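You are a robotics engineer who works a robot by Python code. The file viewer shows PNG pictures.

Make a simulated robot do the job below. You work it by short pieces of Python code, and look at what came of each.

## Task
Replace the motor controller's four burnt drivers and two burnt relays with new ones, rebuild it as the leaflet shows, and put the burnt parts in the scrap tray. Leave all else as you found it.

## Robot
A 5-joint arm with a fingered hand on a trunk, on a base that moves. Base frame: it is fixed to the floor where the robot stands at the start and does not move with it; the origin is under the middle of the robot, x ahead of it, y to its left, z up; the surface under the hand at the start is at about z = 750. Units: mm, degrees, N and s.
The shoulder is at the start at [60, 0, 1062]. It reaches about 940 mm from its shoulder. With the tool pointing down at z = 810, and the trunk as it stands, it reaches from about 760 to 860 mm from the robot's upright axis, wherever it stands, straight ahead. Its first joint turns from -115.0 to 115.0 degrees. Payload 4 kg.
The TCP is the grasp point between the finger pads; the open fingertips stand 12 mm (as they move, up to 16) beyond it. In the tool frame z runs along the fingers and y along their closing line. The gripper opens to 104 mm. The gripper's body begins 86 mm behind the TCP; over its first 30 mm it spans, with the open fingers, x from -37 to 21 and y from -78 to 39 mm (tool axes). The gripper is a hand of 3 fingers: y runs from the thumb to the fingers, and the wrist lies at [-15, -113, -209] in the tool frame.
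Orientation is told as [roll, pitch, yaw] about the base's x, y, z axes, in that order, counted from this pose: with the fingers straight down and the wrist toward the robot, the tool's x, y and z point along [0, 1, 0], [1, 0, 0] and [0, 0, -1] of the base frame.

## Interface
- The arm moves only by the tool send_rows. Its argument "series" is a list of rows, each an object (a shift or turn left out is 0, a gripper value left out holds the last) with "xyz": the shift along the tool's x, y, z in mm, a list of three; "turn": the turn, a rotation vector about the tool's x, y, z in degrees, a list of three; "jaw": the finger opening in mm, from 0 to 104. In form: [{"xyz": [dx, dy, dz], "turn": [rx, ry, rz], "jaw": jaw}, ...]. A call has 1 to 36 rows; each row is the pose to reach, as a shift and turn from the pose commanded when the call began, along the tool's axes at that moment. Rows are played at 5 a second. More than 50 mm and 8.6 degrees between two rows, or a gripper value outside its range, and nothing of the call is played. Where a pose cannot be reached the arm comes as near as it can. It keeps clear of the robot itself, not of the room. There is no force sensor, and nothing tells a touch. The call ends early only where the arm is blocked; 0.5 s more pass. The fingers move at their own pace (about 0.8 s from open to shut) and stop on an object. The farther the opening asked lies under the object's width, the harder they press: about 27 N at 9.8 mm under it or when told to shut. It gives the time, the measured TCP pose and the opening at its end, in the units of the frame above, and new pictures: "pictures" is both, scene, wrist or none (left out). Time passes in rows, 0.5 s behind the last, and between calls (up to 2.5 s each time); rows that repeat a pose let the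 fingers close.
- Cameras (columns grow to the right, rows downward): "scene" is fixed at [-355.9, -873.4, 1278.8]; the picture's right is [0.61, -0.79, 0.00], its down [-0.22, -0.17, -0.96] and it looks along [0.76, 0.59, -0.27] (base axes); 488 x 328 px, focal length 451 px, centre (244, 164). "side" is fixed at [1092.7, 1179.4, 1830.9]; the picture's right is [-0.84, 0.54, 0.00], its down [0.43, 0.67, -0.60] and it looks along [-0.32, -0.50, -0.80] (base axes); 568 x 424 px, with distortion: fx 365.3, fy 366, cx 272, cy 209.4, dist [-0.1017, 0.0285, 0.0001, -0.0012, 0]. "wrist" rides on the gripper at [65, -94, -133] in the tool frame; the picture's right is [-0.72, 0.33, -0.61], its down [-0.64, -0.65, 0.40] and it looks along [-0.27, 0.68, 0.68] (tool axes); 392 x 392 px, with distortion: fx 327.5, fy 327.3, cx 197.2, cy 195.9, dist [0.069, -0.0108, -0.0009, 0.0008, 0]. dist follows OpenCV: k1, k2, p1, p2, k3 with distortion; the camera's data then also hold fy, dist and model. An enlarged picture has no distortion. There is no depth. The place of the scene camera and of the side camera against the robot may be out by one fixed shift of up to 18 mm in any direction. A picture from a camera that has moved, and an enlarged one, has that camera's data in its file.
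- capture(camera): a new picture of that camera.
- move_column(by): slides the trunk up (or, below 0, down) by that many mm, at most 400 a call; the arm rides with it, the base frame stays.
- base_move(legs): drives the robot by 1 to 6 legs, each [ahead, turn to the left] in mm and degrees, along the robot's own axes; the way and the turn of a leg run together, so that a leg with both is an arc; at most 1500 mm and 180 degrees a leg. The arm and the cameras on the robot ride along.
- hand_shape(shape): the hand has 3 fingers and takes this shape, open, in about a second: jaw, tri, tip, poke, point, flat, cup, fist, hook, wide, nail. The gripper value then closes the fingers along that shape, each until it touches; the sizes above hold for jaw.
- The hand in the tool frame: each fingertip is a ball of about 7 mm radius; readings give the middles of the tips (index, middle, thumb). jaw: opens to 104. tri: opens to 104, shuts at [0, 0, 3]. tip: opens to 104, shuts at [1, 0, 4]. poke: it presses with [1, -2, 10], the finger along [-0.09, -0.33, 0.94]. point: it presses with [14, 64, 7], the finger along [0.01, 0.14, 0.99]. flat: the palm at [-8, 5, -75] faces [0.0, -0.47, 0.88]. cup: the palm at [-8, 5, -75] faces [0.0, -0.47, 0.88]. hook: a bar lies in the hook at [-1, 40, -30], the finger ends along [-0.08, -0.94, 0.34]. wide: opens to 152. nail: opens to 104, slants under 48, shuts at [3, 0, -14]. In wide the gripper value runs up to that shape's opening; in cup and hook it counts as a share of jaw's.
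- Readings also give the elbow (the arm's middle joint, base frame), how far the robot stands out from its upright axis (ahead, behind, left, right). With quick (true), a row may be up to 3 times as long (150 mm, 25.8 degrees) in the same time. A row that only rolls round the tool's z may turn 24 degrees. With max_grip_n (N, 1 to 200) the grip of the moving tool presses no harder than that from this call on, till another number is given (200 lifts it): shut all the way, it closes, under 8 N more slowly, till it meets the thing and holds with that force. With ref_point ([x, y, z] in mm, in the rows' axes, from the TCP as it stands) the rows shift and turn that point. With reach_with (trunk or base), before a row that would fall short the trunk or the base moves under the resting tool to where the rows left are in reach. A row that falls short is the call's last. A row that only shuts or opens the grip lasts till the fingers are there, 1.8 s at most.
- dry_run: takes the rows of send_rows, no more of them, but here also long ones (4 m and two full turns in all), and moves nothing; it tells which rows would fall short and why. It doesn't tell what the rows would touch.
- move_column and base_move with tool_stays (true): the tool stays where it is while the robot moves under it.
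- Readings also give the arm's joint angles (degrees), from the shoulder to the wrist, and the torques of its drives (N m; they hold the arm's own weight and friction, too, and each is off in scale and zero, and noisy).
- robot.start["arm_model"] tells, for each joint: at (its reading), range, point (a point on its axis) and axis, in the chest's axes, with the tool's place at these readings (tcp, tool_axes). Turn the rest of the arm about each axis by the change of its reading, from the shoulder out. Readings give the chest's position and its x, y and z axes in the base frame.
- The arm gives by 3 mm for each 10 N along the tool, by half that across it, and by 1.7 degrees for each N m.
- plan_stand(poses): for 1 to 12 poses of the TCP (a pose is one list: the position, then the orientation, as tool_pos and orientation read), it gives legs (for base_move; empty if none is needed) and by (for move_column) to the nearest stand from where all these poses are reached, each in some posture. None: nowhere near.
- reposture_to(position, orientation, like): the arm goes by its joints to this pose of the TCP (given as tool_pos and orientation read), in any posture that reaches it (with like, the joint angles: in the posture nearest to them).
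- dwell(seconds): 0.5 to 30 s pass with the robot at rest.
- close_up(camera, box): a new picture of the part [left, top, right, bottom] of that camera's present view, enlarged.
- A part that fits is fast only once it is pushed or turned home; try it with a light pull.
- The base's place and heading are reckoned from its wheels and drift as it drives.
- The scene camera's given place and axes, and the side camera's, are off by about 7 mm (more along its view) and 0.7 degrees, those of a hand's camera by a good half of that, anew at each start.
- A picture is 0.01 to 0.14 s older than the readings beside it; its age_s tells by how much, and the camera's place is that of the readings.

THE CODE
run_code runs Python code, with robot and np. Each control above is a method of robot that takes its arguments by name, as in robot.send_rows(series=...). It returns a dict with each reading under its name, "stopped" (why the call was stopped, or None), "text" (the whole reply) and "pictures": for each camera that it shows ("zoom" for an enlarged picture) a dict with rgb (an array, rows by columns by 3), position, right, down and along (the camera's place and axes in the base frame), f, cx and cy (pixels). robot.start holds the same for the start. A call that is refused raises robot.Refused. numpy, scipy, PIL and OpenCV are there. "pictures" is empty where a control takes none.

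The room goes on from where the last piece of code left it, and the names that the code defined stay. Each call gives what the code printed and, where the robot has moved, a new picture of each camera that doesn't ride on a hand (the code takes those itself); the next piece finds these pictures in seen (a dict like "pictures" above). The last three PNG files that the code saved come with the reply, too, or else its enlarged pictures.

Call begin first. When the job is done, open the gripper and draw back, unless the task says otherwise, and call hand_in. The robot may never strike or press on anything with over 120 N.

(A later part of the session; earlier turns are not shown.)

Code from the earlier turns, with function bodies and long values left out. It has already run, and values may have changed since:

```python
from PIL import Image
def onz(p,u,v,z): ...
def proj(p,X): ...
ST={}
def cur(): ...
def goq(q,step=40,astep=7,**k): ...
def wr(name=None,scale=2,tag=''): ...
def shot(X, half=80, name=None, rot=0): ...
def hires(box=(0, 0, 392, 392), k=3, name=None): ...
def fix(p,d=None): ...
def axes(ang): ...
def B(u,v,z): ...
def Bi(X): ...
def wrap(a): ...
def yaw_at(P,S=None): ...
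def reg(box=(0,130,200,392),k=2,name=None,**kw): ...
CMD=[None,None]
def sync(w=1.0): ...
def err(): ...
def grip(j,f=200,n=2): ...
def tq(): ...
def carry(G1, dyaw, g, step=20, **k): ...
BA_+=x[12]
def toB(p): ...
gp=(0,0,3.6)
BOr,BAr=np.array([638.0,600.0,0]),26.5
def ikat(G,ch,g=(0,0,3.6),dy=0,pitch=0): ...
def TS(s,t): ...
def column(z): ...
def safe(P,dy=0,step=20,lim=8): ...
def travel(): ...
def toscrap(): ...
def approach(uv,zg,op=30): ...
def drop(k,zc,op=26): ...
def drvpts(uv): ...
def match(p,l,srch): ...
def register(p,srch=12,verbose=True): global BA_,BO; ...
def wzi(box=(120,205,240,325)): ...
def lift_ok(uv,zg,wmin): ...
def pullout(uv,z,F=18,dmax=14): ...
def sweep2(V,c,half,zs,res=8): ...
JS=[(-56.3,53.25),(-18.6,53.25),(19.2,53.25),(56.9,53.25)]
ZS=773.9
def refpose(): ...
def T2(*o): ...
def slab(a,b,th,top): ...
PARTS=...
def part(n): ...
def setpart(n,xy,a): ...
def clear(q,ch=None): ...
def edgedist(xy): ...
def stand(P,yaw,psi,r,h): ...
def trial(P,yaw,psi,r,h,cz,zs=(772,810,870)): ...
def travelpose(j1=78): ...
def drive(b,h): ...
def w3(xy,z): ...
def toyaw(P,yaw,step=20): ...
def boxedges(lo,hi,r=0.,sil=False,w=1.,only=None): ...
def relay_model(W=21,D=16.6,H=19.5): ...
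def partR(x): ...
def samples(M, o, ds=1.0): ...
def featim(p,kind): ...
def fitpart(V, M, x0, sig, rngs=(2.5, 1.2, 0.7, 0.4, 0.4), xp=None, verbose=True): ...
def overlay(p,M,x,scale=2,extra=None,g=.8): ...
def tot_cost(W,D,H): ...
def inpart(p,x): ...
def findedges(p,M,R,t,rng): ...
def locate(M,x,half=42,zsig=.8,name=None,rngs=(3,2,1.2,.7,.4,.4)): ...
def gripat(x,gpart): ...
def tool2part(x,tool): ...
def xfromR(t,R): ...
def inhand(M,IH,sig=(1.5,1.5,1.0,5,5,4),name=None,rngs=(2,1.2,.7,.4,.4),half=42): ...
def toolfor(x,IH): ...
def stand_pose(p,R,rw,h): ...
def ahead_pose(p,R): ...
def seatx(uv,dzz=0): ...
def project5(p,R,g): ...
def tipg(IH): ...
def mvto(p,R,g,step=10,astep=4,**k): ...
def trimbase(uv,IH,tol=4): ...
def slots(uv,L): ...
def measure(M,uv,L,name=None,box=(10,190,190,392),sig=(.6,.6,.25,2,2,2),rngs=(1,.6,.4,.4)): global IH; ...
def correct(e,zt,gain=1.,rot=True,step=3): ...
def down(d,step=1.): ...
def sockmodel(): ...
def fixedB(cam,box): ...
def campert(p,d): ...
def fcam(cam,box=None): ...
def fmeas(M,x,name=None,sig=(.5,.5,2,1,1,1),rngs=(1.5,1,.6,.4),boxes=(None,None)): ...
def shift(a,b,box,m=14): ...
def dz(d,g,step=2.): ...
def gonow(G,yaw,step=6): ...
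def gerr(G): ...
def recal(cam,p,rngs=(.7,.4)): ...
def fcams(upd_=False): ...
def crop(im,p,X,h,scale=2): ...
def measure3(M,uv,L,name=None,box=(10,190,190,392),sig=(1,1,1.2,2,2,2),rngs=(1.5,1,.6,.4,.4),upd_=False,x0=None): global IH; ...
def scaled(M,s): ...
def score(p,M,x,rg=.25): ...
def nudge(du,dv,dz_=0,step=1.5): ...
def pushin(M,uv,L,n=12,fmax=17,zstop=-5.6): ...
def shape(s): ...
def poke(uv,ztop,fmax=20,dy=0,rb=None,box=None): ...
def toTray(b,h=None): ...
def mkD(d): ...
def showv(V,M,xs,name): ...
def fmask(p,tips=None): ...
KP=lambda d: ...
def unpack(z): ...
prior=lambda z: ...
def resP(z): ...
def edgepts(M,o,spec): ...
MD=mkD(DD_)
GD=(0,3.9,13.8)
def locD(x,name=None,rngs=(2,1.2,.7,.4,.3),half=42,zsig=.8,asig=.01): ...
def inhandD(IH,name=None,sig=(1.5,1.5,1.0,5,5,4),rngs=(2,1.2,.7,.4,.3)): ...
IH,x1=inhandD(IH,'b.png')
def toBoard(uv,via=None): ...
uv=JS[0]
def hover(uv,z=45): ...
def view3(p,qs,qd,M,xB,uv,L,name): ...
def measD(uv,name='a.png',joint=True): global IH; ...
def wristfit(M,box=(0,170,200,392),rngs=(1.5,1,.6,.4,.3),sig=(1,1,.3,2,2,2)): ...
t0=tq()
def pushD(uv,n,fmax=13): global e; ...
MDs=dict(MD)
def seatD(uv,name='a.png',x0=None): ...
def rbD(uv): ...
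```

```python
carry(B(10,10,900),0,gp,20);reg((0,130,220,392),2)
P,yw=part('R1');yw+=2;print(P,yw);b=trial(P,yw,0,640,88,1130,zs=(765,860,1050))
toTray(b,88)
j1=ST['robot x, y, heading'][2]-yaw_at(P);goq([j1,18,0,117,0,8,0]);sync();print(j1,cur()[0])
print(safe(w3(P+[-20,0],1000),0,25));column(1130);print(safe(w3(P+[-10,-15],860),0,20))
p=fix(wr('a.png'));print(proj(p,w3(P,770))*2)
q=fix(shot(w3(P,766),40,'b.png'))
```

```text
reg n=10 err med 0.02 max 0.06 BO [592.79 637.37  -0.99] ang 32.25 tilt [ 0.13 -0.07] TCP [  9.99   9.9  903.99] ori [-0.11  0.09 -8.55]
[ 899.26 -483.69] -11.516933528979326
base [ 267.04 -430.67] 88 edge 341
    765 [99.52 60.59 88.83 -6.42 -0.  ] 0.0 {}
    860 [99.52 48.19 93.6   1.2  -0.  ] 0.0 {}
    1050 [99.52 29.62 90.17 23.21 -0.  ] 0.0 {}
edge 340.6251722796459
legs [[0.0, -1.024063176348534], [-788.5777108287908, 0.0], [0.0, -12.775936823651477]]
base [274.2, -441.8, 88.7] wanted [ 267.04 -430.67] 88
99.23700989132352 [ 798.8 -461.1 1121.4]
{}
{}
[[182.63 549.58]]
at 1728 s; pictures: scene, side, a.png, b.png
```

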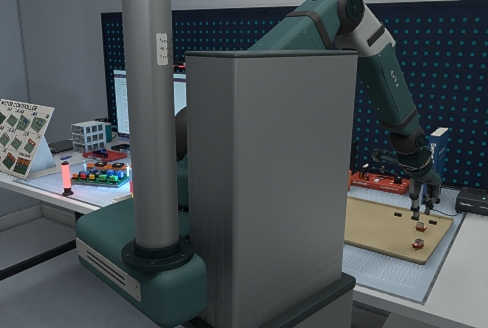

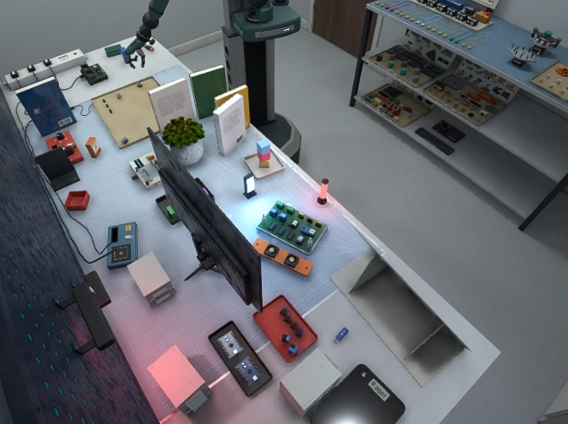

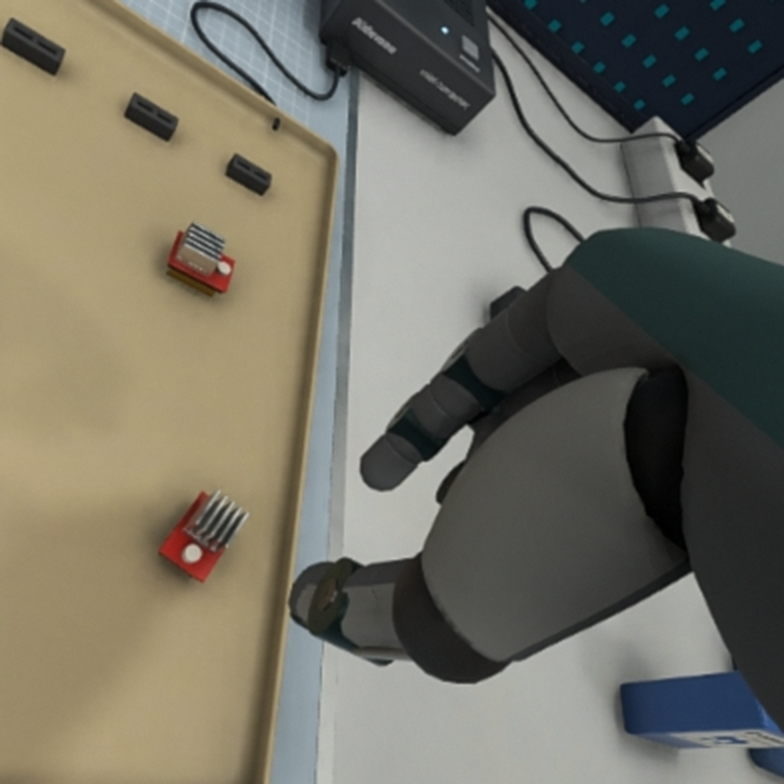

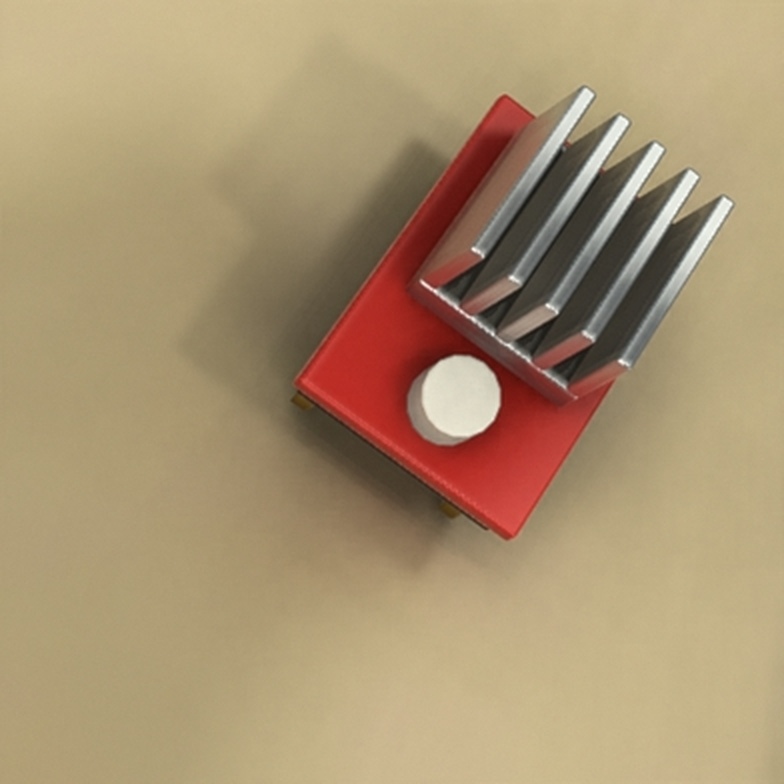

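```python
def initD(q,t,hs,zf=754.9):
    X=onz(q,t[0]/2,t[1]/2,zf+6+7.73);Xh=onz(q,hs[0]/2,hs[1]/2,zf+6+16.78);a=np.degrees(np.arctan2(*(Xh-X)[1::-1]))
    return np.r_[X[:2]+8.9*np.array([np.cos(np.radians(a)),np.sin(np.radians(a))]),zf+6,0,0,a]
def straddle(x,dyaw=0,GD=GD):
    ty=lambda x:x[5]+dyaw
    G=gripat(x,GD);print(toyaw(G+[0,0,45],ty(x),15));sync(.5)
    x,_=locD(x);G=gripat(x,GD);gonow(G+[0,0,18],ty(x),6)
    x,_=locD(x,'a.png');G=gripat(x,GD);e=gerr(G+[0,0,18]);print(e)
    Gc=CMD[0]+CMD[1]@np.array(gp)+e+[0,0,-18];gonow(Gc+[0,0,18],ty(x));gonow(Gc+[0,0,1],ty(x),4)
    x,_=locD(x,'b.png',rngs=(1.2,.7,.4,.3));G=gripat(x,GD);print('left to go',gerr(G),ST['fingertips'],tq(),ST['orientation']);return x,G
x=initD(q,(462,395),(603,225));print(x);x,_=locD(x,half=40);print('psi',x[5]-yaw_at(x))
x,G=straddle(x)
```

```text
[ 908.95 -489.91  760.9     0.      0.    -12.04]
  locD [ 908.93 -489.98  760.96    0.     -0.    -12.84] score 0.77
psi -1.8202629825017134
{}
  locD [ 909.79 -490.01  760.82   -0.     -0.    -13.02] score 0.71
  locD [ 908.81 -488.18  761.1     0.     -0.    -13.19] score 0.58
[ 0.98 -0.96 -0.1 ]
  locD [ 909.21 -485.61  761.2     0.     -0.    -13.11] score 0.31
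left to go [-0.01  4.31 -1.1 ] [[0.1, 20.5, 4.4], [-9.2, -4.1, -47.1], [-0.5, -22.7, 3.5]] [-20.2   -5.19  -0.58] [1.5, 0.0, -12.9]
at 1732 s; pictures: scene, side, a.png, b.png
```

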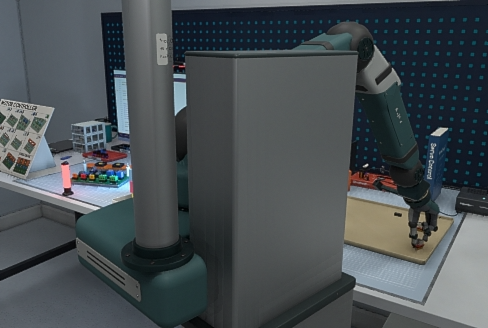

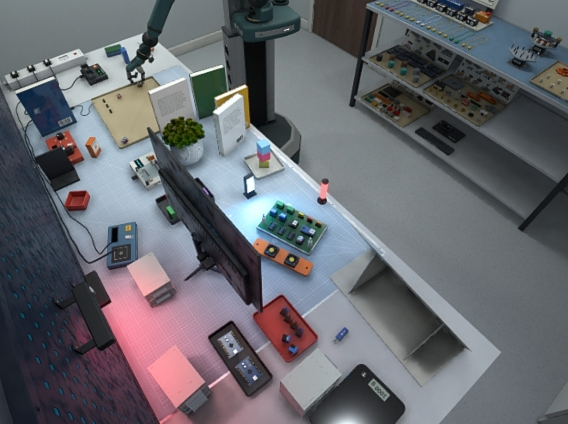

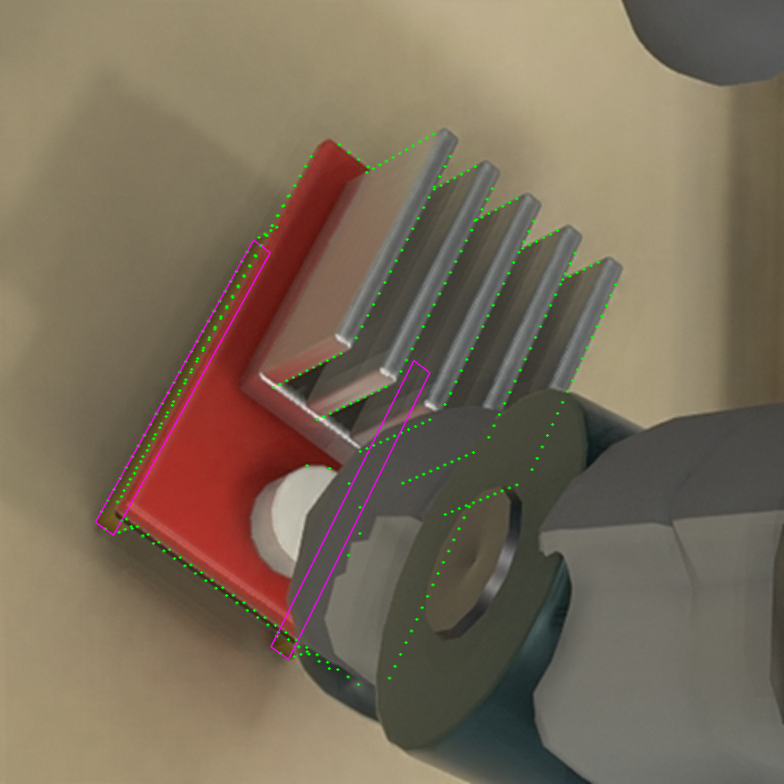

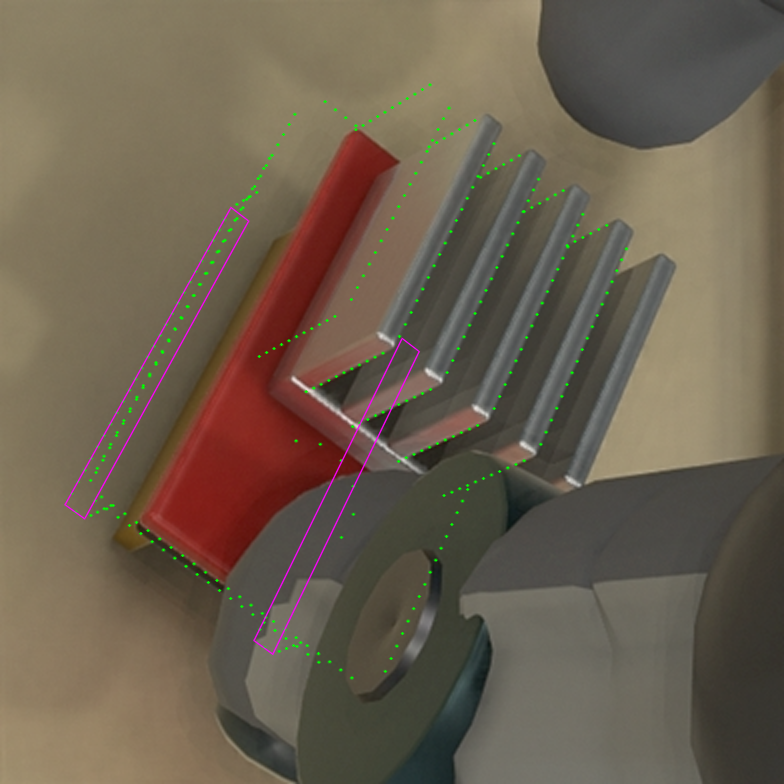

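```python
def locD(x,name=None,rngs=(2,1.2,.7,.4,.3),half=42,zsig=.8,asig=.01):
    p=fmask(fix(shot(x[:3]+[0,0,6],half)));best=None;e1,e2=axes(x[5])
    for du,dv in[(0,0),(1.7,0),(-1.7,0),(3.4,0),(-3.4,0),(0,2),(0,-2),(1.7,2),(-1.7,-2),(1.7,-2),(-1.7,2)]:
        x0=x.copy();x0[:3]+=du*e1+dv*e2;y=fitpart([p],MD,x0,[6,6,zsig,asig,asig,8],rngs=rngs,verbose=False);s=score(p,MD,y,.3)
        if best is None or s>best[0]+.01:best=(s,y)
        if s>.72:break
    print('  locD',best[1],'score %.2f'%best[0])
    if name:Image.fromarray(overlay(p,MD,best[1])).save(name)
    return best[1],p
x,_=locD(x,'b.png',rngs=(1.2,.7,.4,.3));G=gripat(x,GD);print(gerr(G),tool2part(x,cur())[0])
```

```text
locD [ 908.47 -488.95  761.16    0.     -0.    -13.08] score 0.46
[-0.75  0.98 -1.14] [ 0.41 -4.85 18.56]
at 1732 s; pictures: b.png
```

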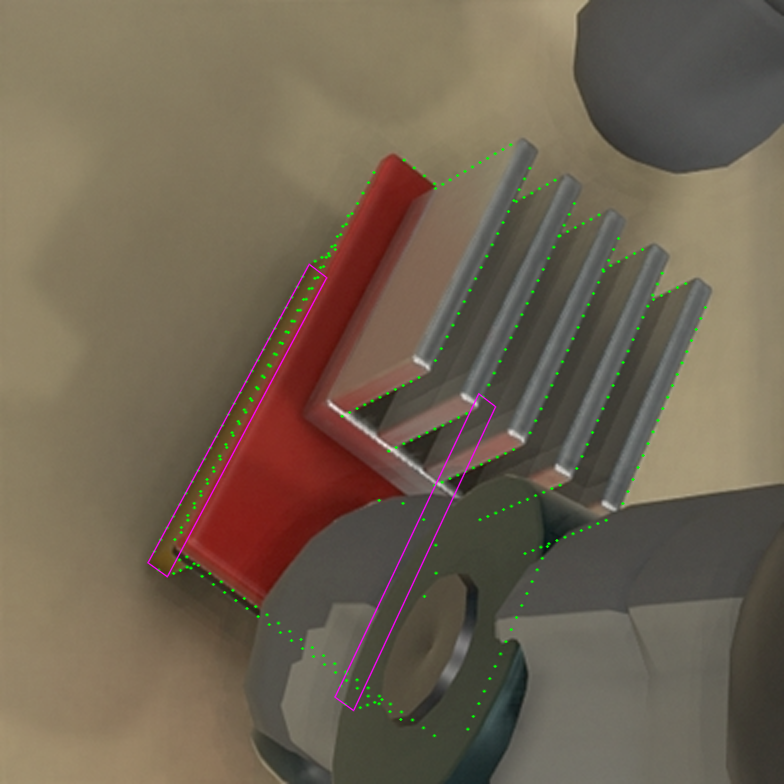

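```python
def pinchD(x,want=(.5,-3.5,16.8),f=10):
    global IH
    P_,R_=cur();t=tool2part(x,(P_,R_))[0];d=R_@(t-np.array(want));mvto(CMD[0]+d,CMD[1],gp,2)
    x,_=locD(x,None,rngs=(1.2,.7,.4,.3));IH=tool2part(x,cur());print(IH[0],tq())
    grip(0,f,4);print(ST['gripper_width'],ST['fingertips'],tq())
    IH,x1=inhandD(IH,'a.png');mvto(CMD[0]+[0,0,8],CMD[1],gp,3);IH,x1=inhandD(IH,'b.png')
pinchD(x)
```

```text
locD [ 909.41 -488.98  761.22   -0.     -0.    -12.95] score 0.37
[ 1.54 -3.02 17.23] [-19.64  -5.3   -0.47]
13.4 [[0.9, 12.6, 3.6], [-8.3, -2.6, -53.9], [0.9, -12.2, 2.9]] [-19.96  -5.07  -0.55]
  x [ 909.22 -490.08  761.8     0.04   -1.22  -12.7 ] score 0.33 | in hand [ 0.52 -3.07 16.42] tilt [-0.04 -2.72 -0.3 ] w 13.4
  x [ 909.7  -488.68  770.09    0.14   -1.04  -11.59] score 0.30 | in hand [ 0.45 -2.97 16.32] tilt [-0.13 -2.53 -1.41] w 13.4
at 1735 s; pictures: scene, side, a.png, b.png
```

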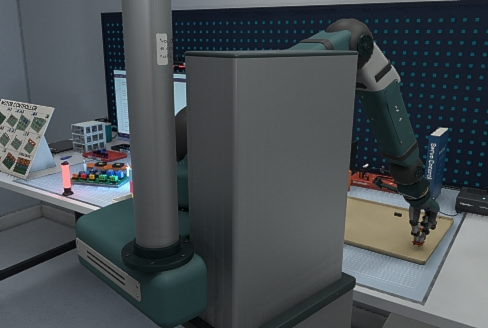

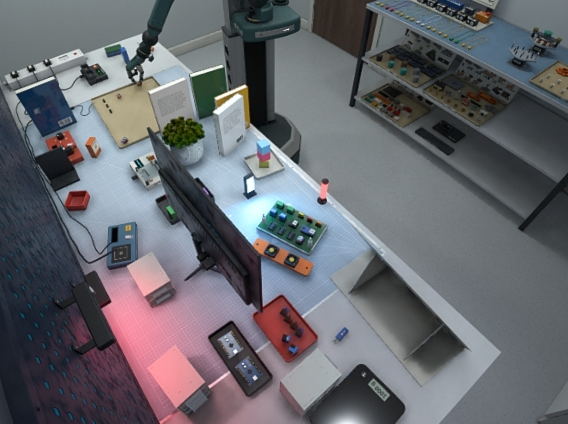

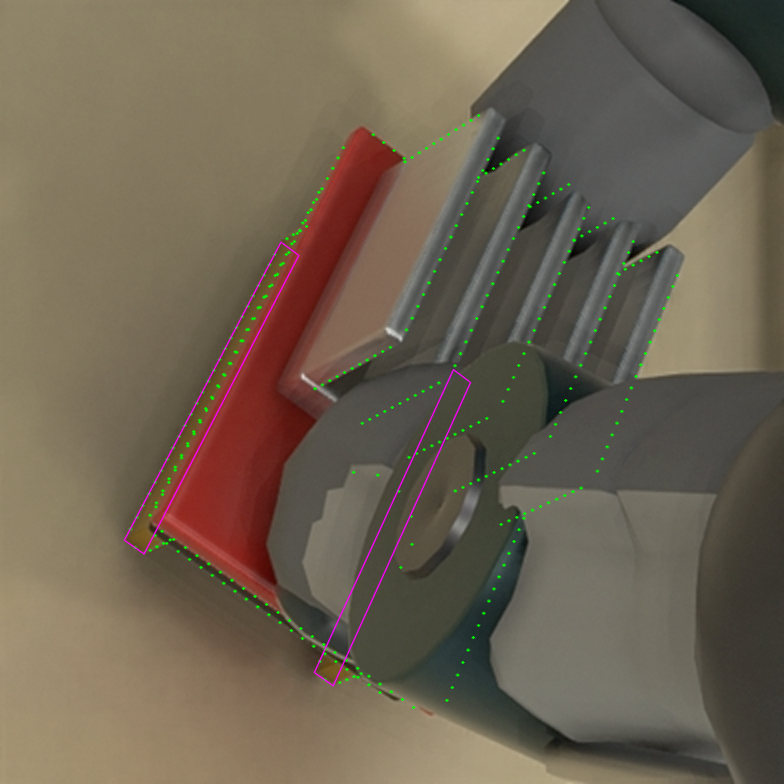

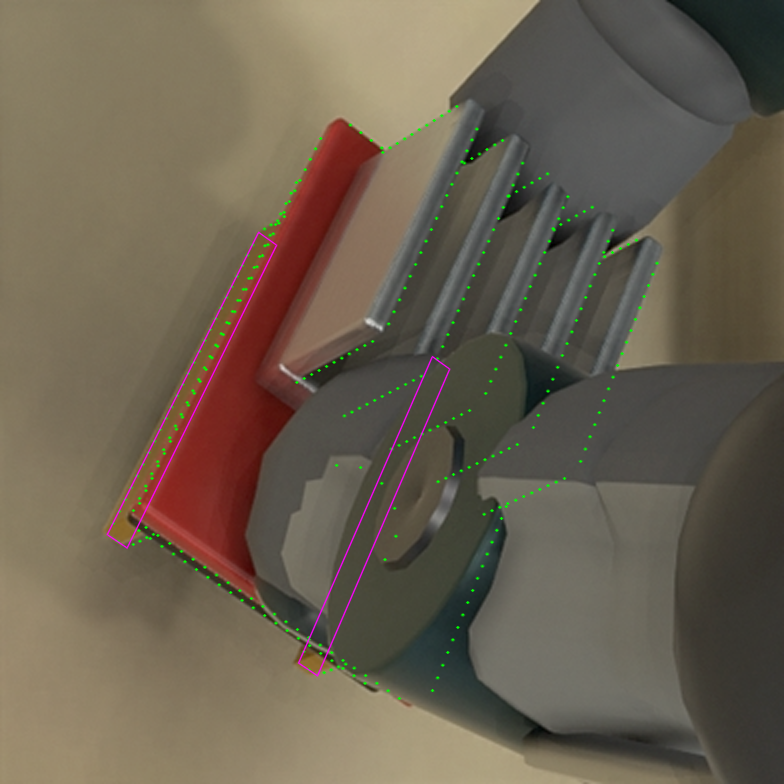

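```python
uv=JS[1];h=toBoard(uv)
if h['ok']:
    trimbase(uv,IH);hover(uv,36);fcams(True);e=measD(uv)
```

```text
{}
{}
[162.23 274.7 ] 284.1534589543383
legs [[0.0, 10.182131799978492], [725.1951847531612, 0.0]]
base [150.7, 294.7, 99.9] wanted [162.23 274.7 ] None
[  -8.44   24.73 1013.49] 13.4
{}
reg n=7 err med 0.02 max 0.03 BO [585.01 640.45  -0.02] ang 32.83 tilt [ 0.01 -0.  ] TCP [  9.17  25.38 901.22] ori [-0.19  0.29 -2.03]
ahead -20.9
ahead -0.1
{}
reg n=4 err med 0.02 max 0.03 BO [583.57 639.93  -0.91] ang 32.86 tilt [-0.01 -0.  ] TCP [-15.42  57.72 869.51] ori [ 2.39  0.1  -1.46]
   recal scene [ 0.05 -0.11]
   recal side [0.06 0.09]
  tips [-1.24 -1.26 30.71] p,r,y [ 0.32  0.48 -1.95] | IH [ 1.12 -3.02 16.32] tq [-18.32  -4.5   -0.54] w 13.0 reg True sc 0.34
at 1758 s; pictures: scene, side, a.png
```

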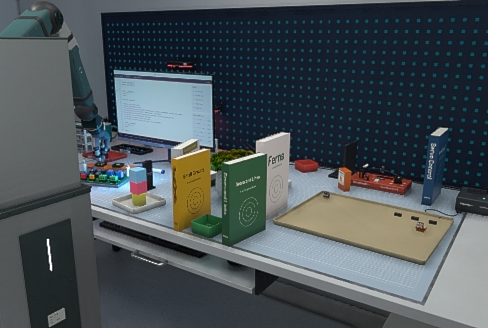

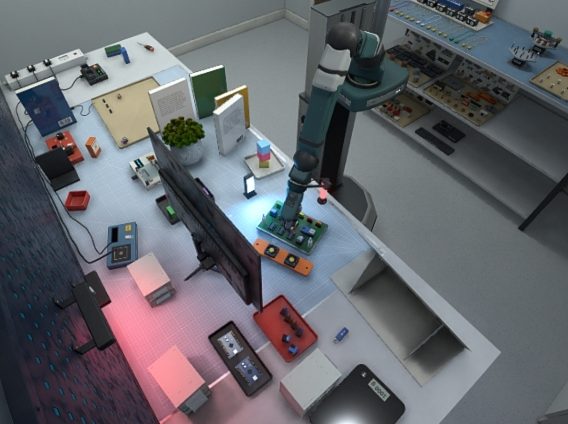

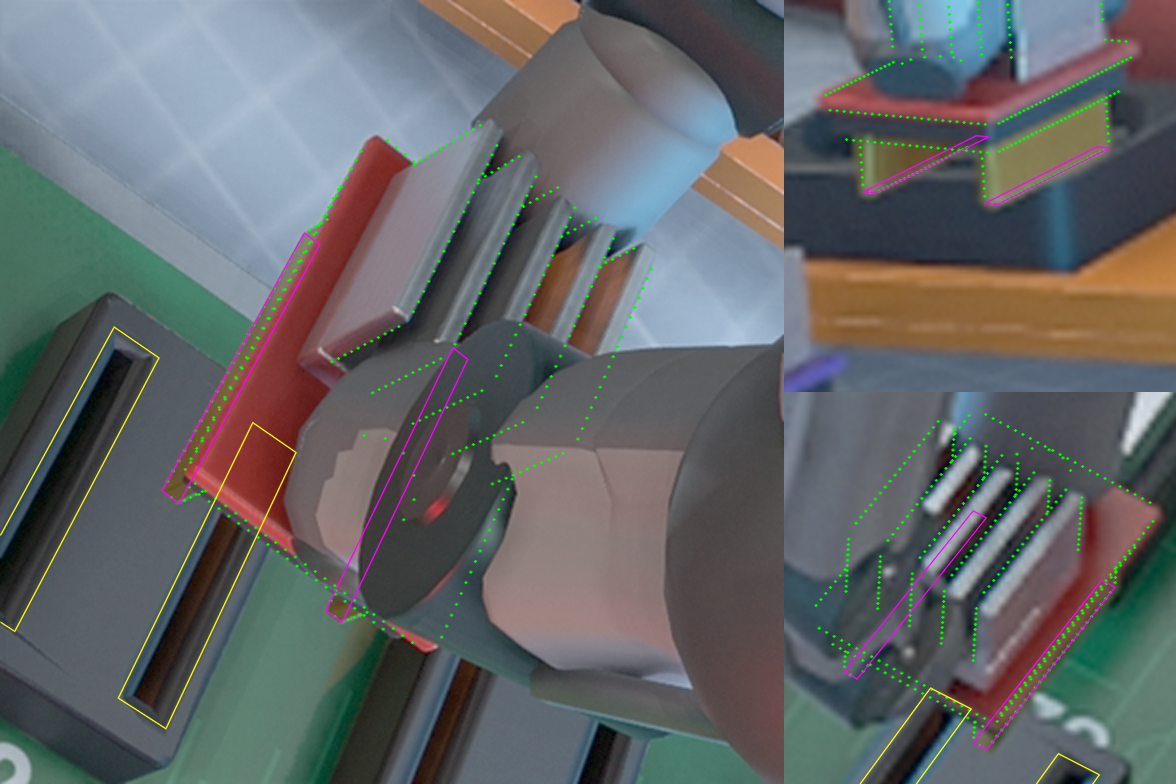

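```python
correct(e,12,step=6);e=measD(uv,None);correct(e,3.5,step=3);e=measD(uv,None)
for k in range(3):
    if max(abs(e[0]),abs(e[1]))<.45 and e[2]<2.6:break
    correct(e,2.,rot=False,gain=.9);e=measD(uv,None)
e=measD(uv)
```

```text
tips [ 0.76 -0.69 12.66] p,r,y [-0.17 -0.65 -0.59] | IH [ 1.15 -3.08 16.41] tq [-18.21  -4.55  -0.54] w 13.0 reg True sc 0.36
  tips [0.   0.11 3.27] p,r,y [ 0.28 -1.07 -0.69] | IH [ 0.8  -2.82 16.45] tq [-18.7   -4.59  -0.61] w 13.1 reg True sc 0.17
  tips [-0.34  0.16  2.11] p,r,y [ 0.44 -0.51 -0.6 ] | IH [ 0.9  -2.82 16.5 ] tq [-18.62  -4.51  -0.61] w 13.1 reg True sc 0.20
  tips [-1.41 -0.27  2.21] p,r,y [-0.28  2.58  0.59] | IH [ 1.66 -3.17 16.42] tq [-18.62  -4.51  -0.61] w 13.1 reg True sc 0.23
at 1761 s; pictures: scene, side, a.png
```

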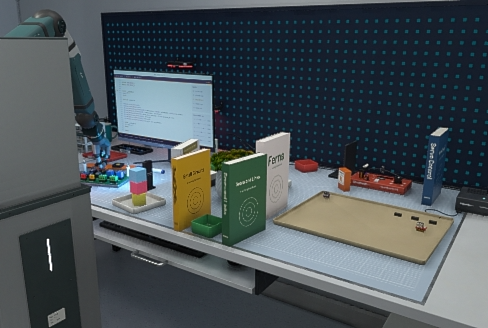

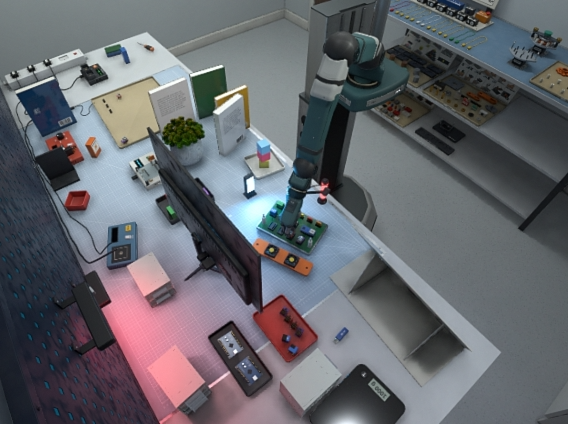

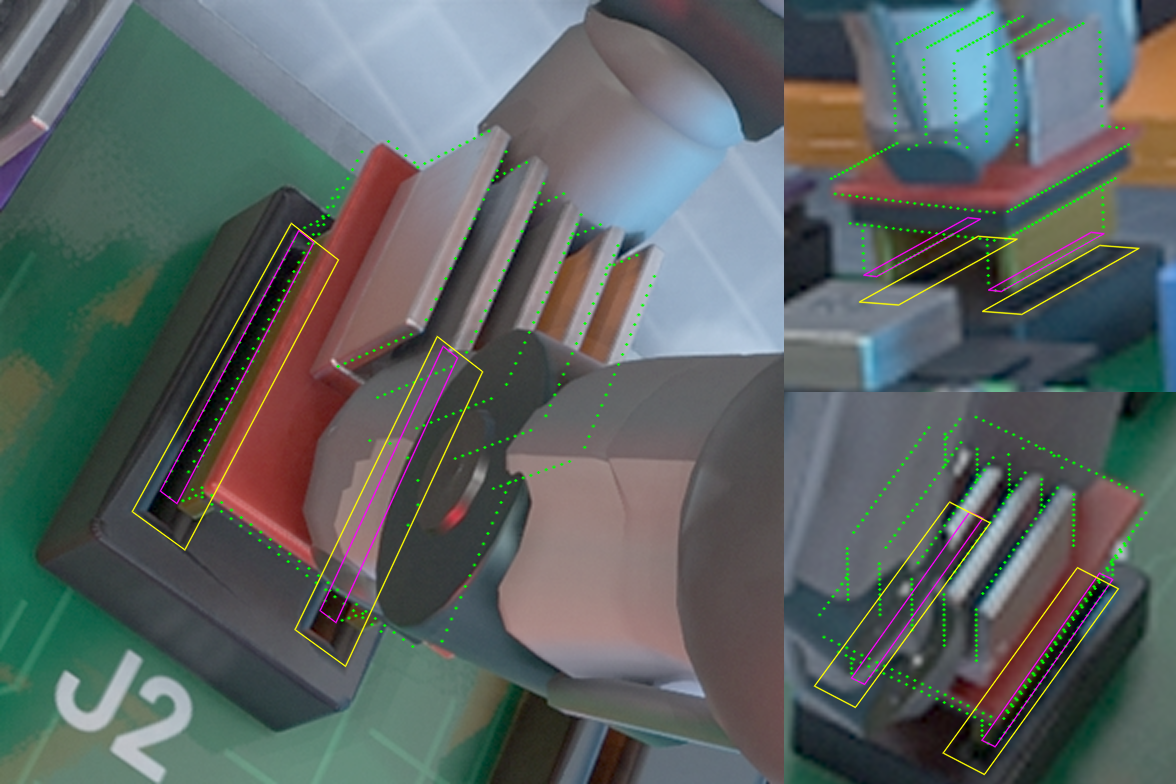

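```python
def measD(uv,name='a.png',box=(0,170,200,392)):
    global IH
    h=register(hires(box,2.2),4,verbose=False,nmin=2);P_,R_=h['tool']
    x=xfromR(P_+R_@IH[0],R_@IH[1]);p=shot(x[:3]+[0,0,2],48);p['tool']=(P_,R_);p=toB(fmask(fix(p)));qs,qd=fcams()
    xB=np.r_[Bi(x[:3]),x[3],x[4],90+wrap(x[5]-BA_)];best=None
    for dd in[(0,0,0,0,0,0),(.8,0,0,0,-2.5,0),(-.8,0,0,0,2.5,0),(0,.8,0,2.5,0,0),(0,-.8,0,-2.5,0,0),(0,0,0,0,0,2),(0,0,0,0,0,-2),(.8,0,0,0,0,0),(-.8,0,0,0,0,0),(1.2,0,0,0,-3,-1.5)]:
        y=fitpart([p],MDs,xB+dd,(1,1,.3,2,2,2),rngs=(.7,.4,.3),verbose=False);s=score(p,MDs,y,.3)
        if best is None or s>best[0]+.01:best=(s,y)
    xB=best[1];xB=fitpart([p,qs],MDs,xB,(.4,.4,.4,1,1,1),rngs=(.4,.3),verbose=False)
    x=np.r_[B(*xB[:3]),xB[3],xB[4],xB[5]-90+BA_];IH=tool2part(x,h['tool'])
    if name:view3(p,qs,qd,MD,xB,uv,12.2,name)
    tip=xB[:3]+partR(xB)@[0,0,-6.];e=np.r_[tip-[uv[0],uv[1],ZS],xB[3],xB[4],xB[5]-90]
    print('  tips',e[:3],'p,r,y',e[3:],'| IH',IH[0],'tq',tq(),'w',ST['gripper_width'],'reg',h['ok'],'sc %.2f'%score(p,MDs,xB,.3));return e
e=measD(uv,None);e=measD(uv)
```

```text
tips [-0.03 -0.18  2.2 ] p,r,y [-0.65 -0.39  1.4 ] | IH [ 0.59 -3.04 16.41] tq [-18.62  -4.51  -0.61] w 13.1 reg True sc 0.29
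  tips [-0.05 -0.15  2.21] p,r,y [-0.56 -0.38  1.47] | IH [ 0.6  -3.03 16.39] tq [-18.62  -4.51  -0.61] w 13.1 reg True sc 0.29
at 1761 s; pictures: a.png
```

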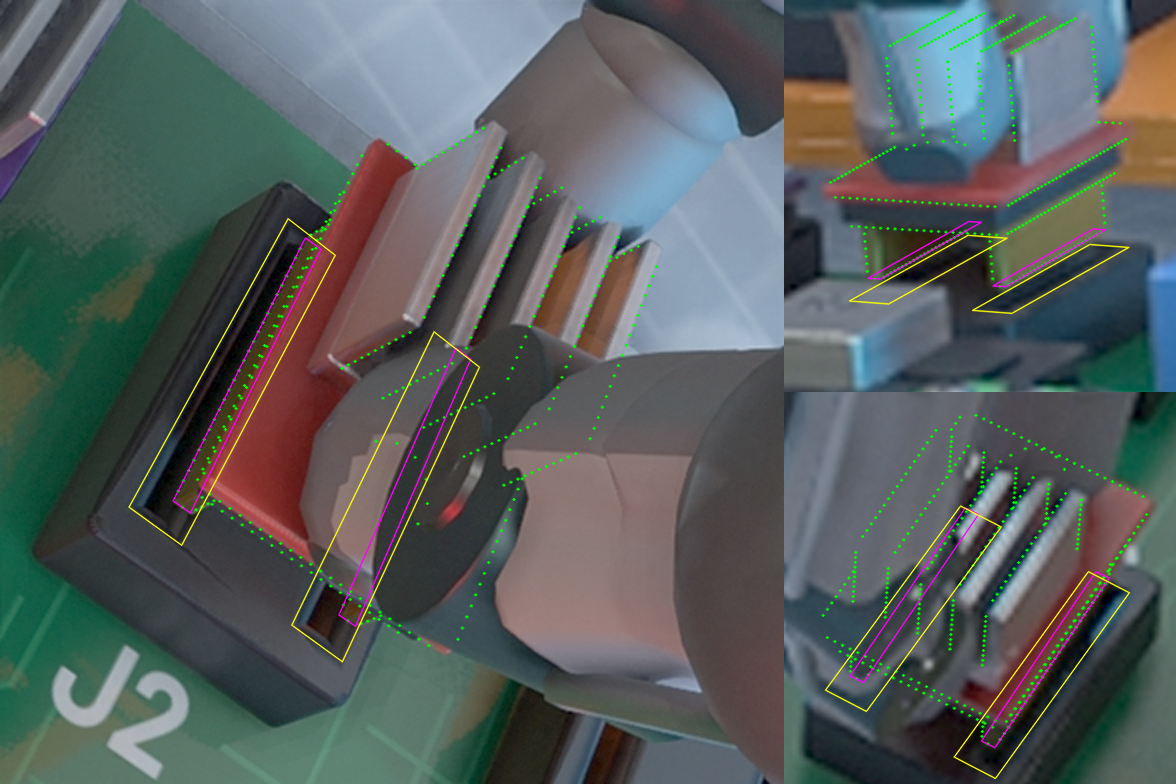

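```python
t0=tq()
for i in range(7):
    du=-np.clip(np.radians(e[4])*22*.6,-.7,.7) if abs(e[4])>1.2 else 0
    nudge(du,0,-1.2);F=(tq()[0]-t0[0])/.6;print(i,'F %.1f'%F,err(),end='');e=measD(uv)
    if F>8 or abs(e[3])>5 or abs(e[4])>5 or max(abs(e[0]),abs(e[1]))>1.2:break
```

```text
0 F -0.2 [ 0.56 -2.34  2.14]  tips [-0.3   0.07  1.21] p,r,y [-0.12  0.46  1.54] | IH [ 0.83 -2.97 16.37] tq [-18.73  -4.21  -0.51] w 13.1 reg True sc 0.28
1 F 1.7 [-0.38 -1.96  2.44]  tips [-0.28  0.24  0.62] p,r,y [0.04 0.15 1.5 ] | IH [ 0.78 -2.9  16.35] tq [-17.58  -4.27  -0.46] w 13.1 reg True sc 0.30
2 F 2.0 [ 0.39 -1.87  1.94]  tips [-0.33  0.32 -0.47] p,r,y [0.25 0.31 1.56] | IH [ 0.8  -2.83 16.24] tq [-17.41  -3.5   -0.31] w 13.0 reg True sc 0.28
3 F 4.0 [ 0.47 -1.92  2.74]  tips [-0.32  0.41 -0.76] p,r,y [0.43 0.1  1.14] | IH [ 0.88 -2.78 16.18] tq [-16.23  -3.5   -0.24] w 13.1 reg True sc 0.28
4 F 5.6 [-0.97 -1.94  4.14]  tips [-0.3   0.4  -1.03] p,r,y [0.87 0.07 0.7 ] | IH [ 0.96 -2.76 16.07] tq [-15.25  -3.15  -0.19] w 13.8 reg True sc 0.34
5 F 7.2 [-0.94 -2.08  4.94]  tips [-0.23  0.4  -1.32] p,r,y [1.69 0.02 0.45] | IH [ 1.   -2.76 15.92] tq [-14.28  -2.86  -0.08] w 13.9 reg True sc 0.31
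6 F 7.7 [-0.88 -2.    6.04]  tips [-0.27  0.39 -1.28] p,r,y [1.95 0.1  0.38] | IH [ 1.07 -2.83 15.85] tq [-13.98  -2.51  -0.12] w 14.0 reg True sc 0.27
at 1764 s; pictures: scene, side, a.png
```

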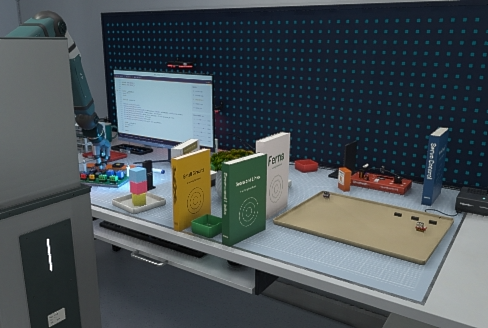

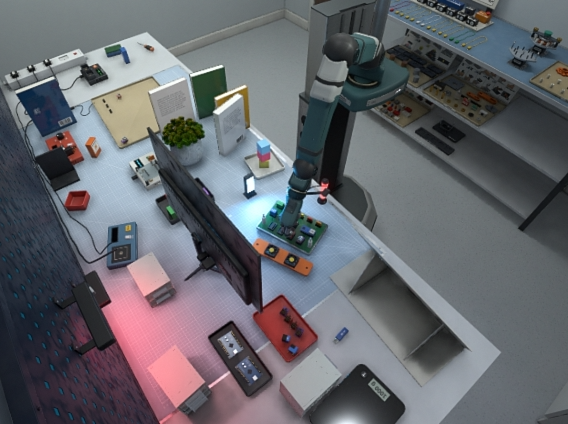

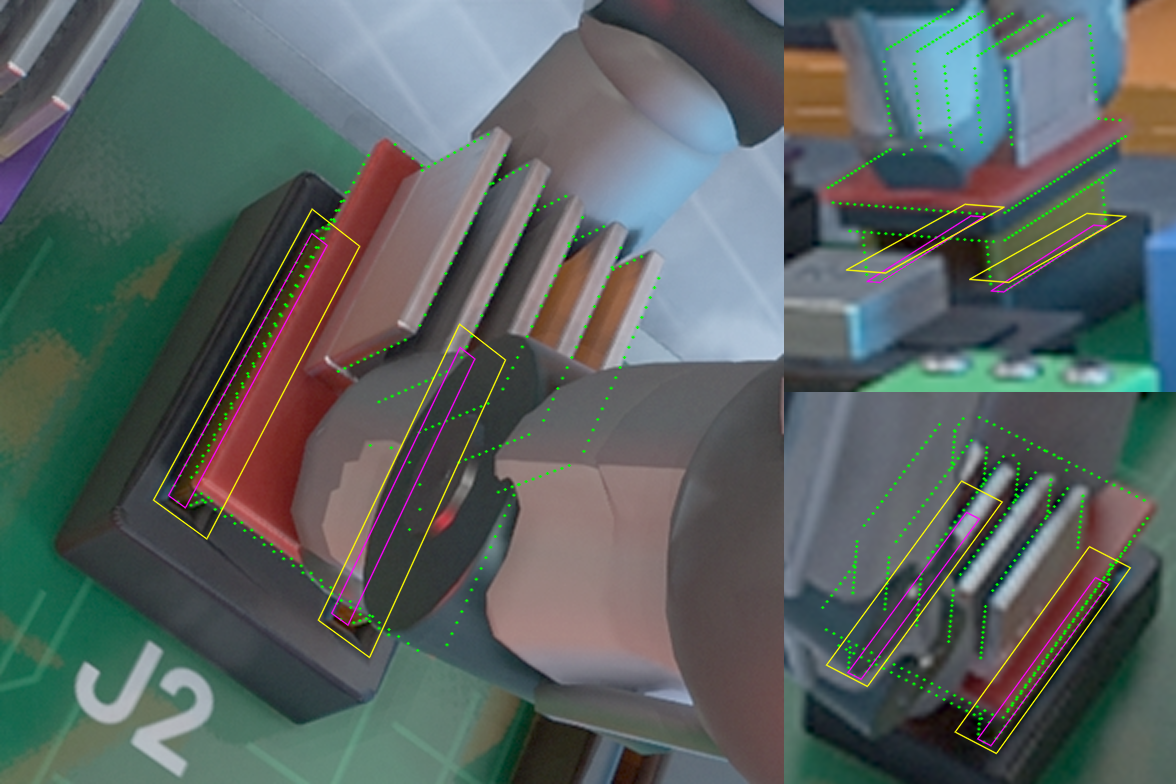

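```python
def pushD(uv,n,fmax=14,dv0=0):
    global e
    for i in range(n):
        du=-np.clip(np.radians(e[4])*22*.6,-.7,.7) if abs(e[4])>1.2 else 0
        nudge(du,dv0 if i==0 else 0,-1.);F=(tq()[0]-t0[0])/.6;print(i,'F %.1f'%F,err(),end='');e=measD(uv)
        if F>fmax or abs(e[3])>6 or abs(e[4])>5:break
pushD(uv,6,dv0=-.6)
```

```text
0 F 6.7 [-0.36 -1.14  5.04]  tips [-0.26  0.32 -2.53] p,r,y [2.1  0.48 0.2 ] | IH [ 1.19 -2.82 15.87] tq [-14.62  -1.99   0.01] w 14.2 reg True sc 0.31
1 F 8.7 [-0.08 -1.44  5.94]  tips [-0.25  0.33 -2.99] p,r,y [2.55 0.34 0.34] | IH [ 1.03 -2.66 15.81] tq [-13.41  -2.34   0.17] w 14.3 reg True sc 0.27
2 F 9.8 [ 0.01 -1.49  6.44]  tips [-0.19  1.09 -3.51] p,r,y [5.05 0.36 0.9 ] | IH [ 1.06 -2.18 15.82] tq [-12.72  -2.23   0.16] w 14.3 reg True sc 0.25
3 F 8.0 [-0.04 -2.3   4.84]  tips [-0.28  0.28 -6.02] p,r,y [2.5  0.72 0.24] | IH [ 1.26 -2.62 15.76] tq [-13.84  -1.37   0.29] w 14.3 reg True sc 0.31
4 F 9.4 [ 0.02 -2.21  5.84]  tips [-0.33  0.45 -5.93] p,r,y [3.07 0.72 0.47] | IH [ 1.29 -2.55 15.69] tq [-12.98  -2.17   0.11] w 14.3 reg True sc 0.30
5 F 10.8 [-0.04 -2.3   6.74]  tips [-0.35  0.35 -5.94] p,r,y [2.82 0.74 0.39] | IH [ 1.3  -2.64 15.66] tq [-12.12  -1.25   0.29] w 14.3 reg True sc 0.28
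at 1767 s; pictures: scene, side, a.png
```

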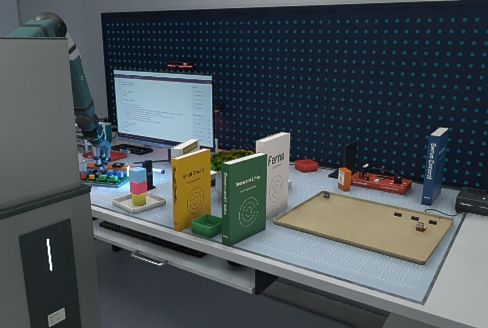

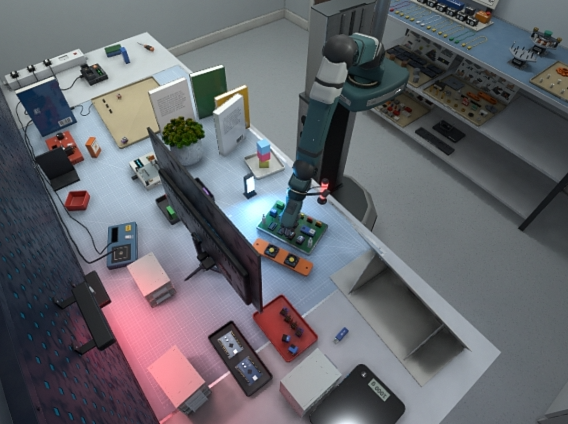

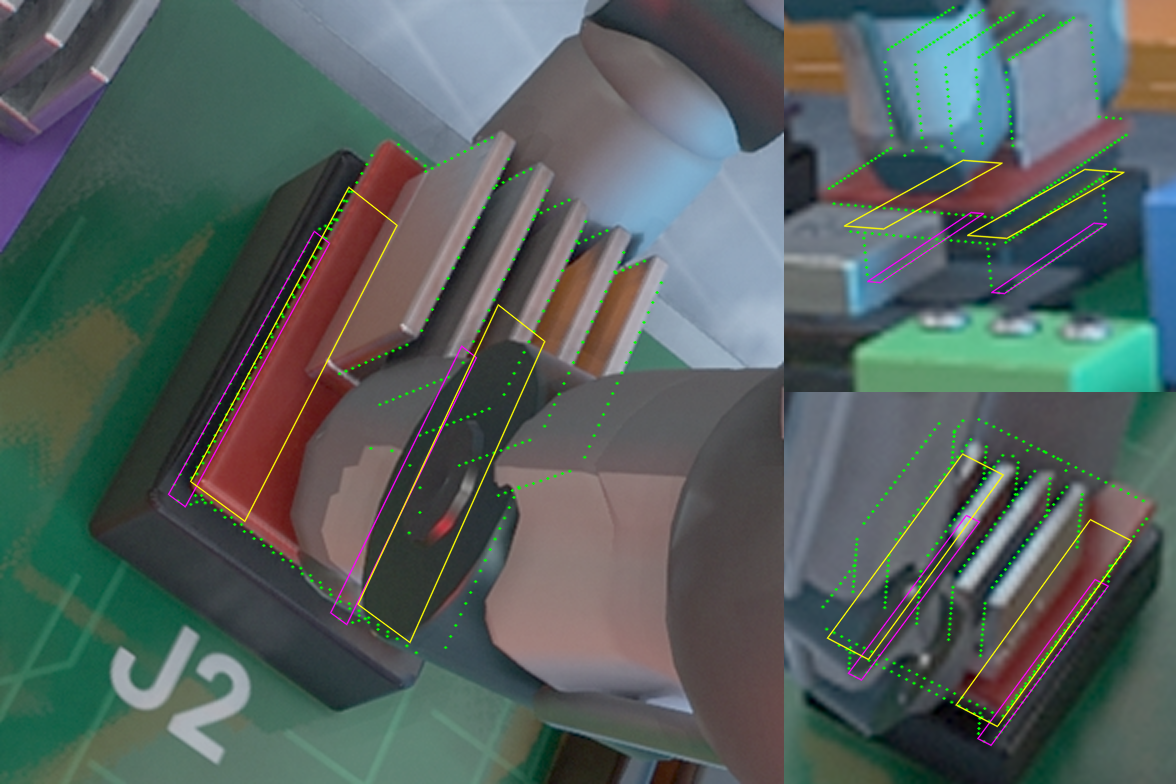

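```python
def finishD(uv,rel=6):
    down(-rel,2.);print('F %.1f'%((tq()[0]-t0[0])/.6));grip(28,10,3);down(-10,4);down(-40,10);sync()
    carry(B(uv[0]+5,uv[1],850),0,gp,10);shape('poke');sync()
    poke((uv[0],uv[1]+4.5),790.3,rb=rbD(uv))
    carry(B(uv[0]+25,uv[1]-20,850),0,gp,10);shape('tip');grip(28,10,3);sync();return seatD(uv)
xs_=finishD(uv,5)
```

```text
F 1.8
  F 0.8 [-18.04  60.13 792.38] [ 0.01 -0.01  1.  ]
  F 2.7 [-18.    60.21 791.98] [ 0.37 -0.13  0.97]
  F 7.7 [-18.72  59.86 790.08] [ 1.38 -0.29  0.95]
  F 10.9 [-18.02  59.3  790.57] [ 1.41 -0.28  0.95]
  F 13.4 [-18.39  59.24 791.85] [ 1.39 -0.31  0.95]
  F 16.3 [-20.79  58.17 789.76] [-0.09 -0.18  0.97]
  F 18.8 [-20.73  58.72 789.85] [ 0.07 -0.01  0.97]
  F 21.6 [-19.02  57.9  792.04] [ 0.08 -0.01  0.97]
  after [0.35 0.16 0.98]
  seat [-0.23  0.03 -0.11 -0.4  -0.86  0.91] sc 0.82 0.30 0.17
at 1788 s; pictures: scene, side, a.png
```

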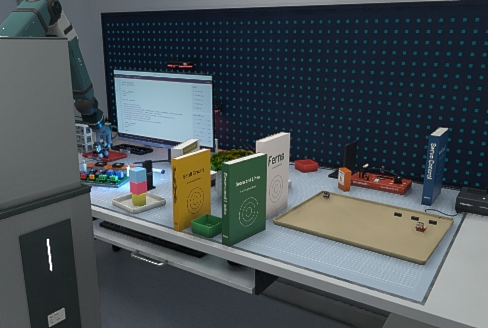

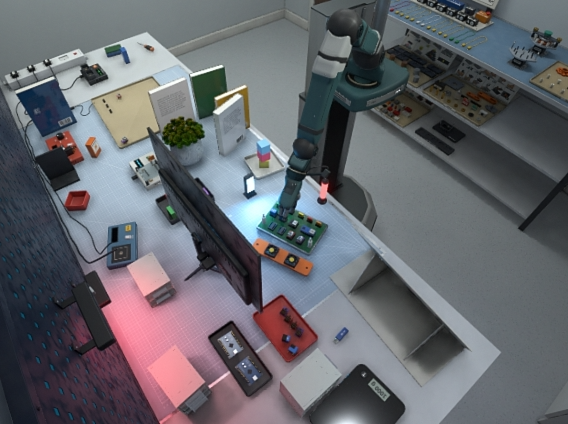

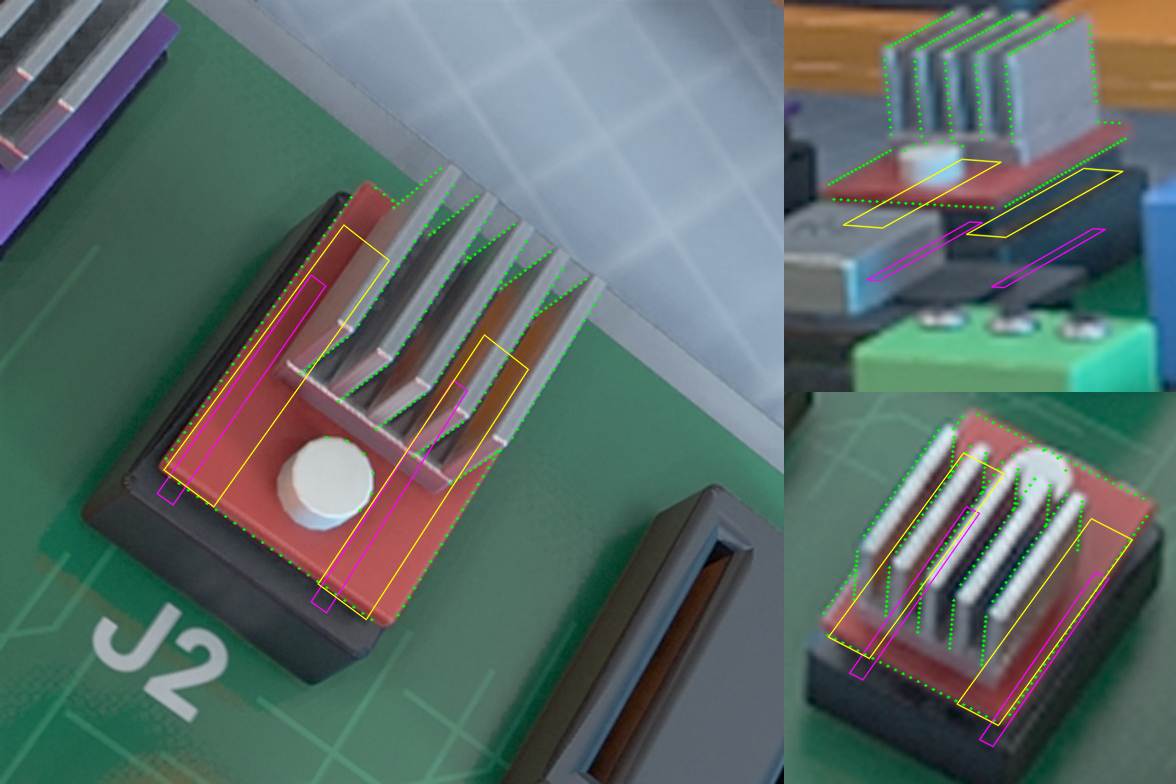

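```python
carry(B(10,10,900),0,gp,20);reg((0,130,220,392),2)
# fresh position of R2 from the picture taken beside R1 (frame of that trip: R1 was found at (909,-490))
for n in('R2','P2'):print(n,part(n))
PARTS['A']=[np.array([690,-480,0.]),0];PARTS['B']=[np.array([672,-390,0.]),0]
A,_=part('A');Bs,_=part('B');print(A,Bs,edgedist(A),edgedist(Bs));dA=BA_-BAr;print(dA)
P,yw=part('R2');print('R2 pick');trial(P,yw+2-90,0,720,100,1130,zs=(770,860))
print('A put');trial(A,-47+dA,0,690,55,1130,zs=(770,860,1050))
print('A pick');trial(A,43+dA,0,620,100,1130,zs=(770,860,1050))
P,yw=part('P2')
for psi in(-10,-15,-20):
    for r in(760,800):print('P2 pick',psi,r);trial(P,yw+2-180,psi,r,100,1130,zs=(770,860))
```

```text
reg n=9 err med 0.01 max 0.03 BO [583.87 641.17  -0.76] ang 32.76 tilt [-0.   -0.07] TCP [ 11.35   7.72 905.56] ori [ 0.16  0.04 -0.76]
R2 (array([1014.48, -433.07]), np.float64(95.9915468935269))
P2 (array([1049.33,  -84.8 ]), np.float64(198.9915468935269))
[ 753.26 -426.73] [ 725.56 -339.23] -132.30077287308268 -125.79581004185249
6.25649770694973
R2 pick
base [ 313.99 -607.21] 100 edge 337
    770 [92.01 70.14 65.5   7.36 -0.  ] 0.0 {}
    860 [92.01 59.19 70.73 13.07 -0.  ] 0.0 {}
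A put
base [186.22 -36.98] 55 edge 328
    770 [95.74 65.75 75.34  1.9  -0.  ] 0.0 {}
    860 [95.74 54.64 80.11  8.25 -0.  ] 0.0 {}
    1050 [95.74 37.91 76.41 28.68 -0.  ] 0.0 {}
A pick
base [ 370.46 -965.41] 100 edge 366
    770 [50.74 57.92 94.14 -9.06 -0.  ] 0.0 {}
    860 [50.74 45.89 98.49 -1.39 -0.  ] 0.0 {}
    1050 [50.74 26.52 95.1  21.37 -0.  ] 0.0 {}
P2 pick -10 760
base [ 416.01 -548.17] 100 edge 224
    770 [69.56 77.16 51.01 14.23 11.86] 0.0 {'fern': 24, 'orange': 69}
    860 [69.56 65.91 57.7  18.79 11.86] 0.0 {'fern': 24}
P2 pick -10 800
base [ 381.72 -568.76] 100 edge 262
    770 [69.54 94.09 16.44 31.87 11.89] 0.0 {'fern': 24, 'orange': 69}
    860 [69.54 76.97 35.49 29.94 11.89] 0.0 {'fern': 24}
P2 pick -15 760
base [ 453.7  -602.73] 100 edge 200
    770 [64.82 76.53 52.97 12.13 17.87] 0.0 {'fern': 32, 'orange': 69}
    860 [64.82 65.25 59.62 16.75 17.87] 0.0 {'fern': 33}
P2 pick -15 800
base [ 421.34 -626.24] 100 edge 237
    770 [64.78 89.85 25.42 26.35 17.92] 0.0 {'fern': 32, 'orange': 69}
    860 [64.78 75.48 39.01 27.13 17.92] 0.0 {'fern': 33}
P2 pick -20 760
base [ 496.   -653.81] 100 edge 171
    770 [60.06 75.81 55.37  9.3  23.99] 0.0 {'fern': 42, 'orange': 69}
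    860 [60.06 64.48 62.01 13.99 23.99] 0.0 {'fern': 43}
P2 pick -20 800
base [ 465.8  -680.04] 100 edge 206
    770 [60.01 87.15 31.62 21.69 24.06] 0.0 {'fern': 42, 'orange': 69}
    860 [60.01 73.86 43.   23.6  24.06] 0.0 {'fern': 43}
at 1789 s; pictures: scene, side, 2683_zoom.png, 2684_zoom.png, 2685_zoom.png
```

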